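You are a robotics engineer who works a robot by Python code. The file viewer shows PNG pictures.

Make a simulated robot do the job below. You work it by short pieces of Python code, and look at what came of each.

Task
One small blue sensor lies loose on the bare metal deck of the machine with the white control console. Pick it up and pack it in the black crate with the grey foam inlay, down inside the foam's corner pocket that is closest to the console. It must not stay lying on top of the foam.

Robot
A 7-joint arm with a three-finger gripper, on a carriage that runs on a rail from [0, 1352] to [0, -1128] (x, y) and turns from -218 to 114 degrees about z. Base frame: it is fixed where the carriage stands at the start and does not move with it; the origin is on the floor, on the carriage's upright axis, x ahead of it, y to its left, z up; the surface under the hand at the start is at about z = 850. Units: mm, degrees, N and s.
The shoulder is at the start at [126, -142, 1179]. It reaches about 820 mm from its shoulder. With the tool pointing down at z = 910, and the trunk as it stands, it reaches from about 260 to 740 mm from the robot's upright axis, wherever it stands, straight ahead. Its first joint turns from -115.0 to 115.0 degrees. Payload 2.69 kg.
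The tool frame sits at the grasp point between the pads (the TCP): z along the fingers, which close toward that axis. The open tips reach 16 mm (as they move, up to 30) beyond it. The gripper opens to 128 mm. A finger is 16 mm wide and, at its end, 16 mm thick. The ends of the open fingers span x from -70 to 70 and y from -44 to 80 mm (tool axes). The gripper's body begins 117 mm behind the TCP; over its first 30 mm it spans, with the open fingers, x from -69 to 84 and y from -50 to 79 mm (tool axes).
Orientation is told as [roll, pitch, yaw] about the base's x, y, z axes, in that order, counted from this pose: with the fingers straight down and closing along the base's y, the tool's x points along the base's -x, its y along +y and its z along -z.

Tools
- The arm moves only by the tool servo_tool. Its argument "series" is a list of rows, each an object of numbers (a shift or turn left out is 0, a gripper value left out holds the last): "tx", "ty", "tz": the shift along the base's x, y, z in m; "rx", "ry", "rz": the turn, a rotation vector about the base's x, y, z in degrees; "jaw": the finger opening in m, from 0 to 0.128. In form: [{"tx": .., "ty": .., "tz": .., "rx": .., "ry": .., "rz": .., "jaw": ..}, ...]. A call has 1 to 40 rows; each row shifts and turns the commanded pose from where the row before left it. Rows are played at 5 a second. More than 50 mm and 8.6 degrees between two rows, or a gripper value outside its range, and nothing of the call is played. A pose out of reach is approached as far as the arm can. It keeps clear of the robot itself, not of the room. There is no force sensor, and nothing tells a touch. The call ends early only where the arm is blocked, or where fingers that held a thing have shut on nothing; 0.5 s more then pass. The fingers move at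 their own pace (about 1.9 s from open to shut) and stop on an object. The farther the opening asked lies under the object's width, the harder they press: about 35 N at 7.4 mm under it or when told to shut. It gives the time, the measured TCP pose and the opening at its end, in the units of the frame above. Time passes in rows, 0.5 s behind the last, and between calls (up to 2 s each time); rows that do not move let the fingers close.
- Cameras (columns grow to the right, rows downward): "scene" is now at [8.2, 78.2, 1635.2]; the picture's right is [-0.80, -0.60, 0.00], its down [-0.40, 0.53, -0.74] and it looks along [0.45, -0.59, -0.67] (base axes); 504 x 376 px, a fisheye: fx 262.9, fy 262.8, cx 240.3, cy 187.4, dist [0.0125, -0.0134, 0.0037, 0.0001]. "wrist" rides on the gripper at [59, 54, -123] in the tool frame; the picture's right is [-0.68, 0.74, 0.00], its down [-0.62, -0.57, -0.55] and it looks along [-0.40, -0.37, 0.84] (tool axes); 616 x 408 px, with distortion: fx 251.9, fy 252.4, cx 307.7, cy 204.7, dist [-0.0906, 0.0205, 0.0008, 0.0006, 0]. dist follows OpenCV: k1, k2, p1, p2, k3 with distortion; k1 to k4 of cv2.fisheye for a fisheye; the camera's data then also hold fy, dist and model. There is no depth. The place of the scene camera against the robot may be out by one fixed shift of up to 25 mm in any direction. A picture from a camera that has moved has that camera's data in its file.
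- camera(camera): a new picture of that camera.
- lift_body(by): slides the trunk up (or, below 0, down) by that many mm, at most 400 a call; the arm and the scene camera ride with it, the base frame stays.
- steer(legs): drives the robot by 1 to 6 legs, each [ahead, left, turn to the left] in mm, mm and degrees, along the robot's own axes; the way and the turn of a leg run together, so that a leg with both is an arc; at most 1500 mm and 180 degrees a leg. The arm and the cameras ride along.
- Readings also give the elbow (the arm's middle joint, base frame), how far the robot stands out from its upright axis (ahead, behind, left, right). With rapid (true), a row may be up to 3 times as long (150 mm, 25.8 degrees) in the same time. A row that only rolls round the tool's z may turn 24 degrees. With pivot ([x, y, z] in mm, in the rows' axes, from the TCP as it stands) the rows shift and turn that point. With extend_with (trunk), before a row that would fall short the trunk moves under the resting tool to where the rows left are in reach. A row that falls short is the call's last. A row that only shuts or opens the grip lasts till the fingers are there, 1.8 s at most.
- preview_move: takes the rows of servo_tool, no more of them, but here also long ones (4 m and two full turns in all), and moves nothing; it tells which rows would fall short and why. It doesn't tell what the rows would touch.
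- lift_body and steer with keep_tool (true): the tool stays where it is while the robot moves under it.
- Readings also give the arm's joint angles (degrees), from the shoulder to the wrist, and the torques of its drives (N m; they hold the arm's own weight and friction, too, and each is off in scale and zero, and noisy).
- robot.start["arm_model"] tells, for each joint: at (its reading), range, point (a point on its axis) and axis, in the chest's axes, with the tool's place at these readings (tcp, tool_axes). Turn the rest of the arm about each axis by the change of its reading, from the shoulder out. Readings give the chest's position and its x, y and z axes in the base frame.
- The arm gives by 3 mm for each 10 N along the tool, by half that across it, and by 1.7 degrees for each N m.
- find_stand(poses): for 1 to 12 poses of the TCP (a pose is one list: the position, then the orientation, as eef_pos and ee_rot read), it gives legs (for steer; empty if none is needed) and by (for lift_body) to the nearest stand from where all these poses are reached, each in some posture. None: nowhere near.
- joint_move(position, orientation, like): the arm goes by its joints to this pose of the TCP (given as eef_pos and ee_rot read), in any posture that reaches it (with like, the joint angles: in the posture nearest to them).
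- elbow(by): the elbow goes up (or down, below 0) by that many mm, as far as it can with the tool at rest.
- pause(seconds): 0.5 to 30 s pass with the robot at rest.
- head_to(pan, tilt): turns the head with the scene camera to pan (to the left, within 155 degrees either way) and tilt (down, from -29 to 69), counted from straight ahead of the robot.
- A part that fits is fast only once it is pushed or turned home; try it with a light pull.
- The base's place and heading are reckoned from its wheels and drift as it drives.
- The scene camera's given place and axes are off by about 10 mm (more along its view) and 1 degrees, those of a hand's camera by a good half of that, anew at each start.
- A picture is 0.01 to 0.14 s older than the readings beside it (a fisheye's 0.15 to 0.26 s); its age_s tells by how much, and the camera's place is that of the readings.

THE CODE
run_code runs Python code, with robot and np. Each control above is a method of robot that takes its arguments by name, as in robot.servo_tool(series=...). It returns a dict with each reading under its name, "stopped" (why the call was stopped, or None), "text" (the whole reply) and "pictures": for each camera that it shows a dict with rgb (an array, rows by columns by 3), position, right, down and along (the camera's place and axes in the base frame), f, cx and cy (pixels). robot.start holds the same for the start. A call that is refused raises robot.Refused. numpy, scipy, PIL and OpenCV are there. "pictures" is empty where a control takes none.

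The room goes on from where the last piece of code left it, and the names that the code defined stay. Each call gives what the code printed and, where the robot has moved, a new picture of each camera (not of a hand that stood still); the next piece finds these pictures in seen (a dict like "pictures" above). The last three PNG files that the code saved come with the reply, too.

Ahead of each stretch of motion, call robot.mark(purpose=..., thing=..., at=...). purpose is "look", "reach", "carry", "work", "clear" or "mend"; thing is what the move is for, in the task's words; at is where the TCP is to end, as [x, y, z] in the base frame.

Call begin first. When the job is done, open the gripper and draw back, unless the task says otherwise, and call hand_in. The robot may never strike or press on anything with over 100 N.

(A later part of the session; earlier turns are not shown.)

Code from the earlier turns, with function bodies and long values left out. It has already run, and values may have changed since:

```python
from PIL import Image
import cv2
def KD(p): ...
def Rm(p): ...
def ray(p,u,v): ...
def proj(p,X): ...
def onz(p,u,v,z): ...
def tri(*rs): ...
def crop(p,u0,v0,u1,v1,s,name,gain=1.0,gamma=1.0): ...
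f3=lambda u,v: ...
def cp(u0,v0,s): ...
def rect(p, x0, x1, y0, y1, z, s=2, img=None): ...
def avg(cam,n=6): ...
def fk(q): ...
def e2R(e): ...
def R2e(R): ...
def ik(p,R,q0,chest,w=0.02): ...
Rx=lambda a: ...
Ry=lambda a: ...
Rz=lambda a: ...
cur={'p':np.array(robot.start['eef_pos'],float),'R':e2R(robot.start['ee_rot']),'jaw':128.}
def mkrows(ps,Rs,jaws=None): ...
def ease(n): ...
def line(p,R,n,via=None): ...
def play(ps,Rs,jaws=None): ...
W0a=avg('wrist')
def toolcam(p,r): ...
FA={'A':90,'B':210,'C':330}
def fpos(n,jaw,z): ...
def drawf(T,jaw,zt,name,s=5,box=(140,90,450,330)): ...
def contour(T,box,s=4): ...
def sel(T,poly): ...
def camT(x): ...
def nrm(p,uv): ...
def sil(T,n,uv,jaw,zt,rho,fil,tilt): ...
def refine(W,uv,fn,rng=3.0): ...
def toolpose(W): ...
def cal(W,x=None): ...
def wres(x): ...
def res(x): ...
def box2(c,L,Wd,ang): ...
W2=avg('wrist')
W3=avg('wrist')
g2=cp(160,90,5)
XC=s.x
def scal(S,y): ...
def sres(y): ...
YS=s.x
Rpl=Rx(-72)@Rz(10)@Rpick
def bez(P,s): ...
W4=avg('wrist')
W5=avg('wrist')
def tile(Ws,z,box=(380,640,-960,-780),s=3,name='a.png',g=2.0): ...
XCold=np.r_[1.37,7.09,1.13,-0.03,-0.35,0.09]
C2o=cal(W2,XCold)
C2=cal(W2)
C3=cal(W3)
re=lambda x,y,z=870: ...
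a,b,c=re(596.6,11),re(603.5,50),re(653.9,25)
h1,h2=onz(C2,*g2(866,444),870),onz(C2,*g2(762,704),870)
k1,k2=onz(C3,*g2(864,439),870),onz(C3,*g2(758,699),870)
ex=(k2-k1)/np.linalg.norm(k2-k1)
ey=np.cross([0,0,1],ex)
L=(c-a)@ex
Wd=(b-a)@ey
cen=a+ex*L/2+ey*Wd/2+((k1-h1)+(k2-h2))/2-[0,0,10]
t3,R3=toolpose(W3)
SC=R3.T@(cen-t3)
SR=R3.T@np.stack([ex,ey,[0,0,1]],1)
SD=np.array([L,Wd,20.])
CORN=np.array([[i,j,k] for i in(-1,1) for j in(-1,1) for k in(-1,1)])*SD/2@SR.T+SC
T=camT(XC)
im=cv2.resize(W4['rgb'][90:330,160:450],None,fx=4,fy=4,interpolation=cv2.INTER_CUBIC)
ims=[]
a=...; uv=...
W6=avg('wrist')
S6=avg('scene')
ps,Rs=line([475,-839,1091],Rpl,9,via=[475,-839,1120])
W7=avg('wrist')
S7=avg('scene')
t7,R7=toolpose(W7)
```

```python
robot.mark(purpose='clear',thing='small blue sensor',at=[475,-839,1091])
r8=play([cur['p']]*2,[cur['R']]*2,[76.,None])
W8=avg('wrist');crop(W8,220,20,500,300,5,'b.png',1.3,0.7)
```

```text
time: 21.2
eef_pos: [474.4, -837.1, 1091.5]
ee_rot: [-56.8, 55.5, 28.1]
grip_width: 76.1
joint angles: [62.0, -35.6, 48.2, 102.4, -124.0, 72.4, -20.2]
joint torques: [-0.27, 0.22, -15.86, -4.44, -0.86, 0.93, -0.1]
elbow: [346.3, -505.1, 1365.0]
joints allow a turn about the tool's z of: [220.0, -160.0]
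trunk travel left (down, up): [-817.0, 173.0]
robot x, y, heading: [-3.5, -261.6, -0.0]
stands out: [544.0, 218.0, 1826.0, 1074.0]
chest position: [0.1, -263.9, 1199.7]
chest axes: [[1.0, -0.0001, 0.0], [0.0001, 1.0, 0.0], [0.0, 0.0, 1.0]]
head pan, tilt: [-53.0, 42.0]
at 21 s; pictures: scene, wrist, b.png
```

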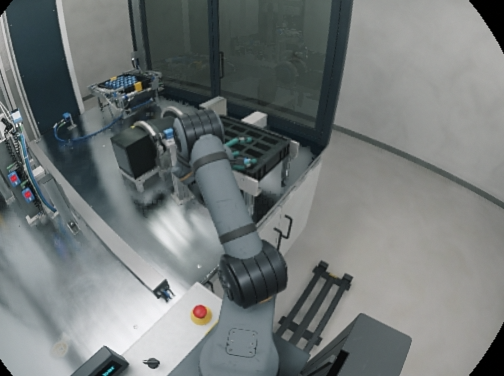

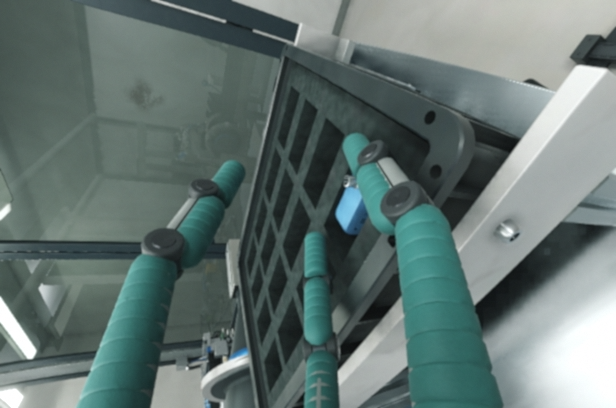

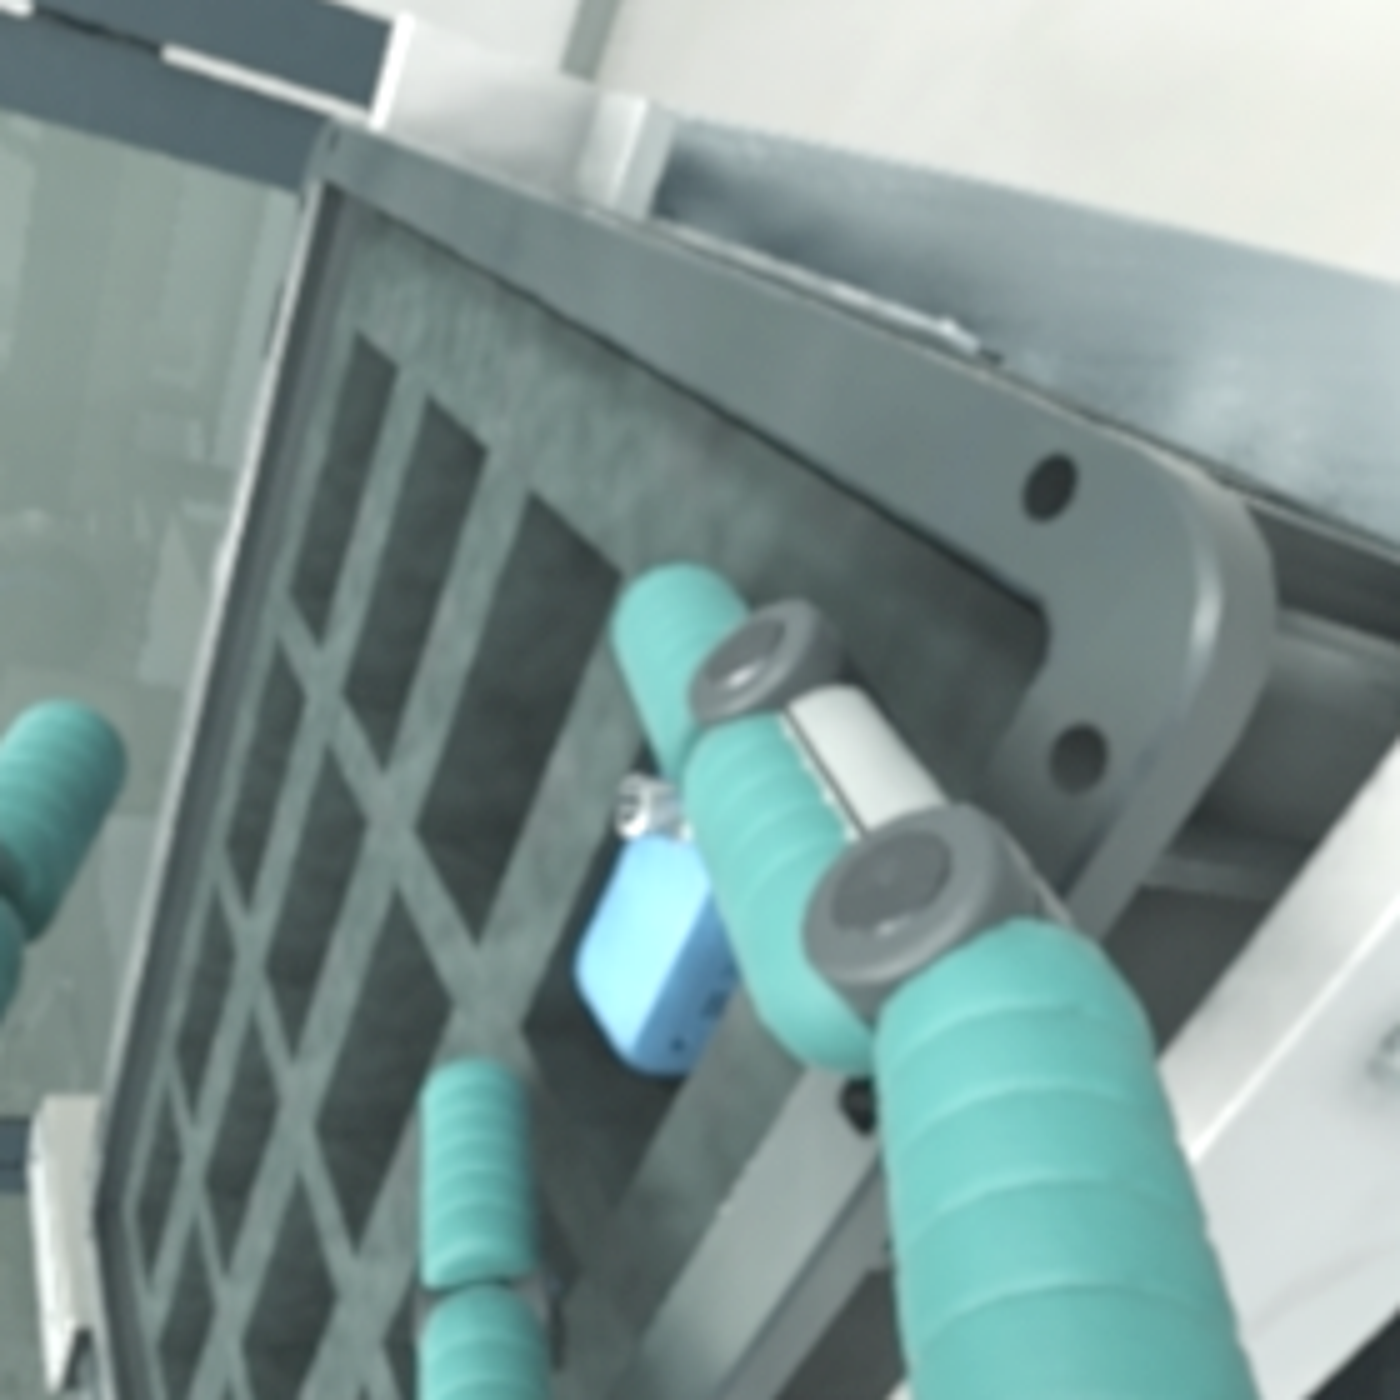

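```python
ps,Rs=line([475,-670,1200],Rpl,13,via=[475,-825,1180])
robot.mark(purpose='clear',thing='small blue sensor',at=[475,-670,1200])
r9=play(ps,Rs,[None]*5+[128.]*8)
W9=avg('wrist');S9=avg('scene')
crop(W9,280,50,440,220,8,'b.png',1.3,0.7);crop(S9,170,90,310,220,8,'c.png',1.3,0.7)
tile([cal(W8),cal(W9)],1051,box=(380,640,-1000,-780),g=1.5)
```

```text
time: 24.3
eef_pos: [473.9, -671.4, 1200.9]
ee_rot: [-56.5, 55.2, 28.5]
grip_width: 127.4
joint angles: [50.1, -46.5, 22.8, 119.1, -106.7, 87.4, -35.4]
joint torques: [-0.79, 0.52, -11.37, -4.5, -1.06, 0.68, -0.16]
elbow: [307.5, -394.0, 1451.3]
joints allow a turn about the tool's z of: [230.0, -140.0]
trunk travel left (down, up): [-817.0, 173.0]
robot x, y, heading: [-3.5, -261.6, -0.0]
stands out: [555.0, 219.0, 1826.0, 1074.0]
chest position: [0.1, -264.0, 1199.5]
chest axes: [[1.0, -0.0001, 0.0], [0.0001, 1.0, 0.0], [0.0, 0.0, 1.0]]
head pan, tilt: [-53.0, 42.0]
at 24 s; pictures: scene, wrist, b.png, c.png, a.png
```

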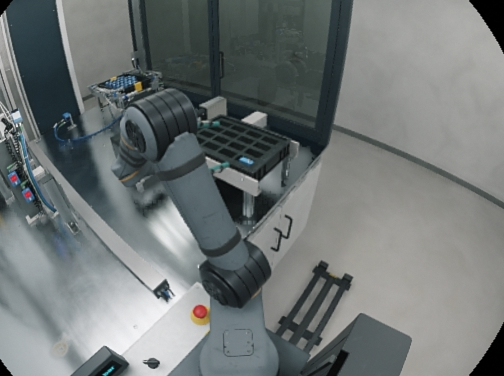

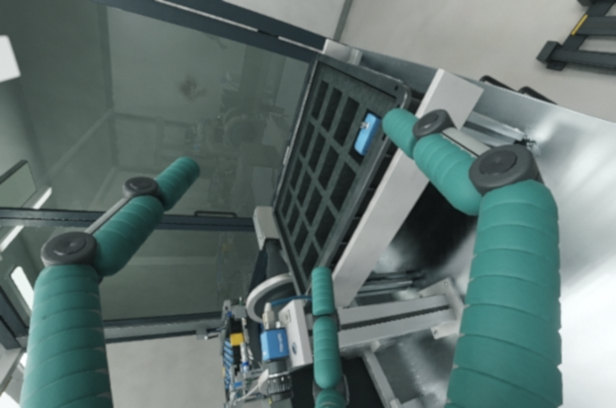

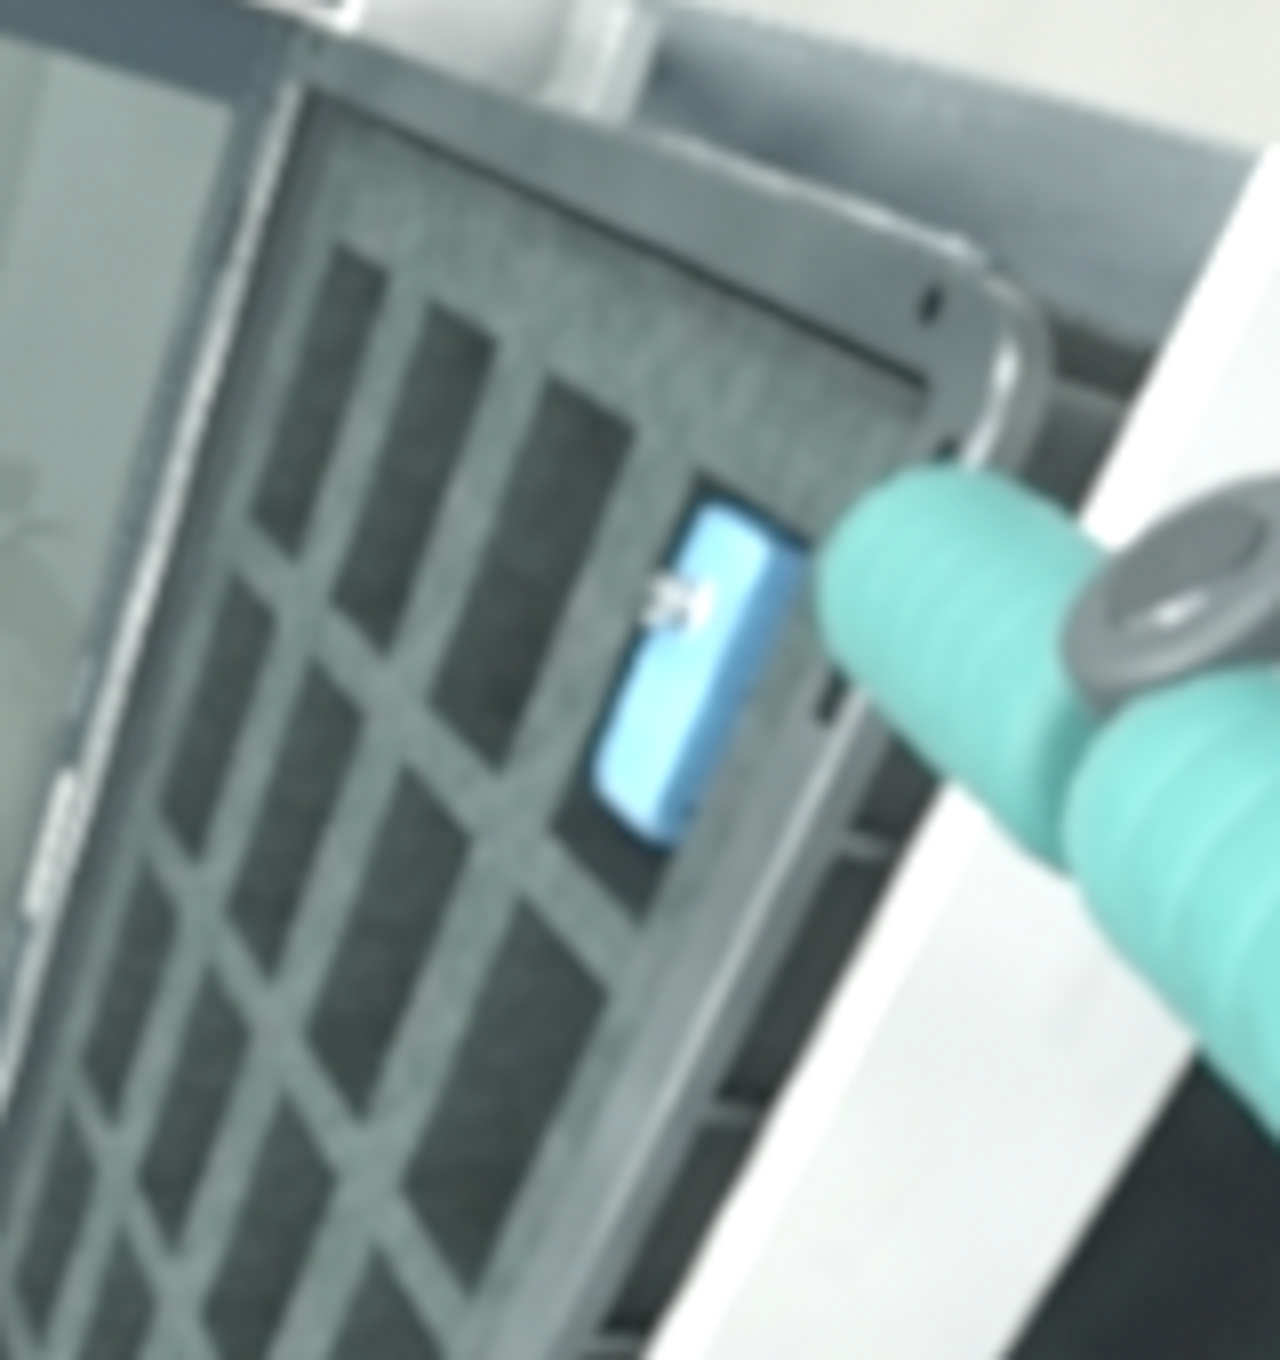

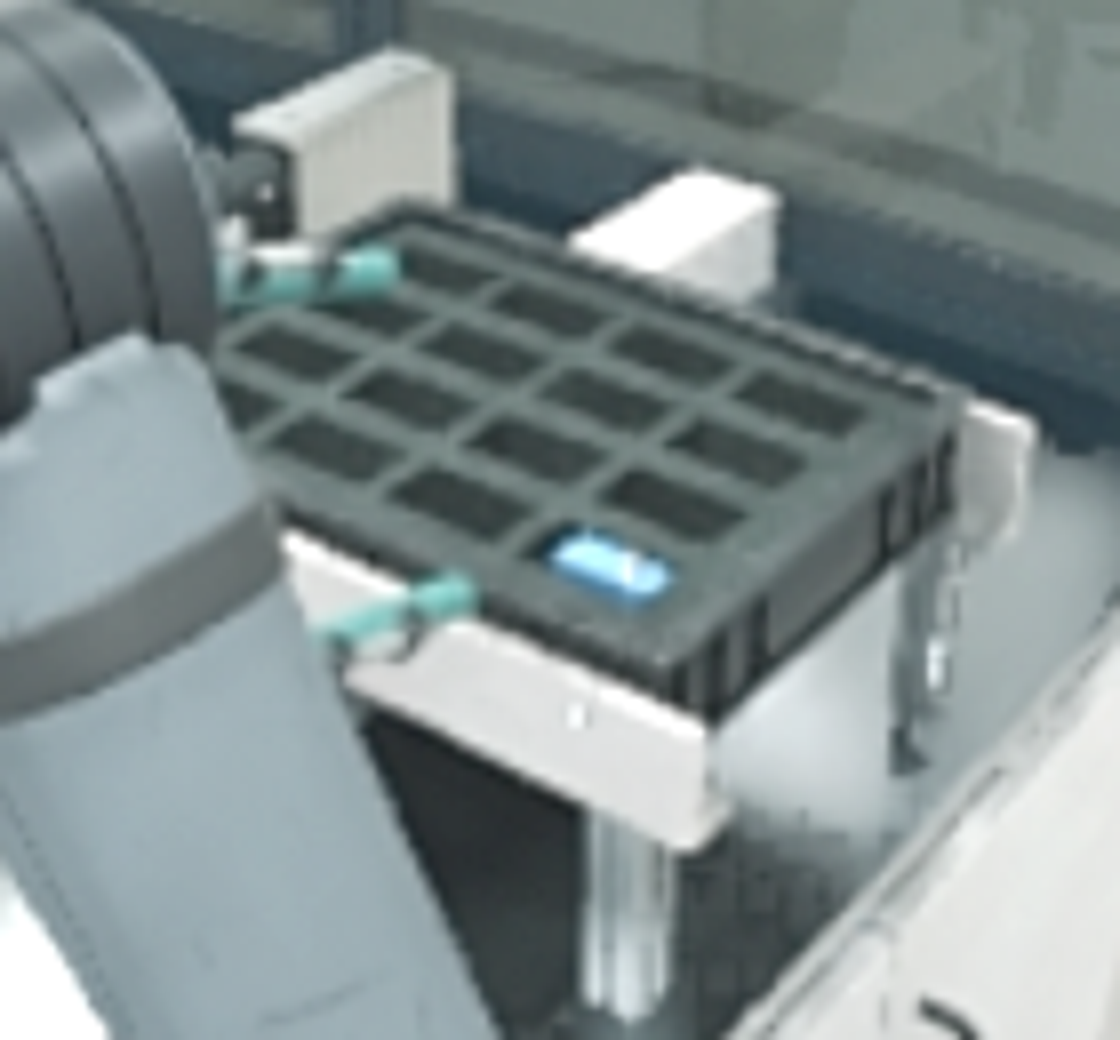

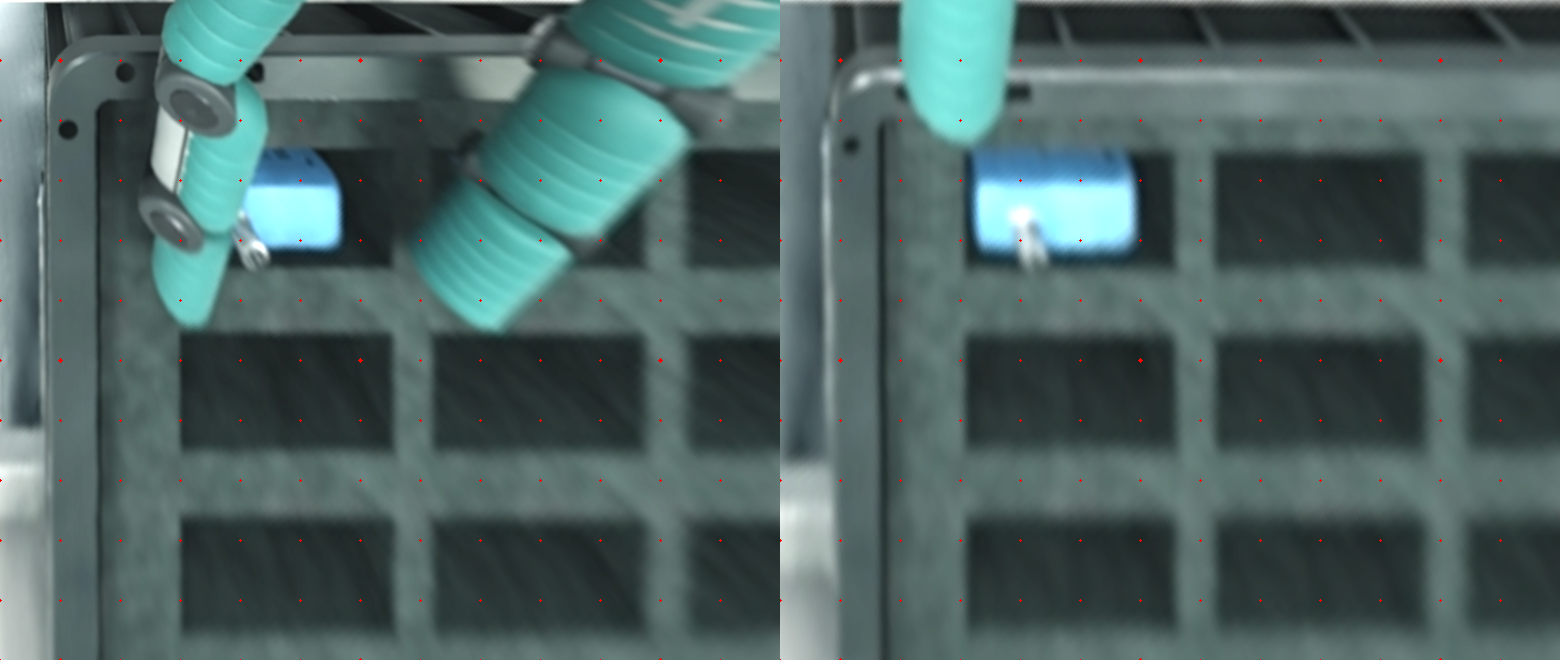

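Request:
hand_in()

```text
Handed in.
```

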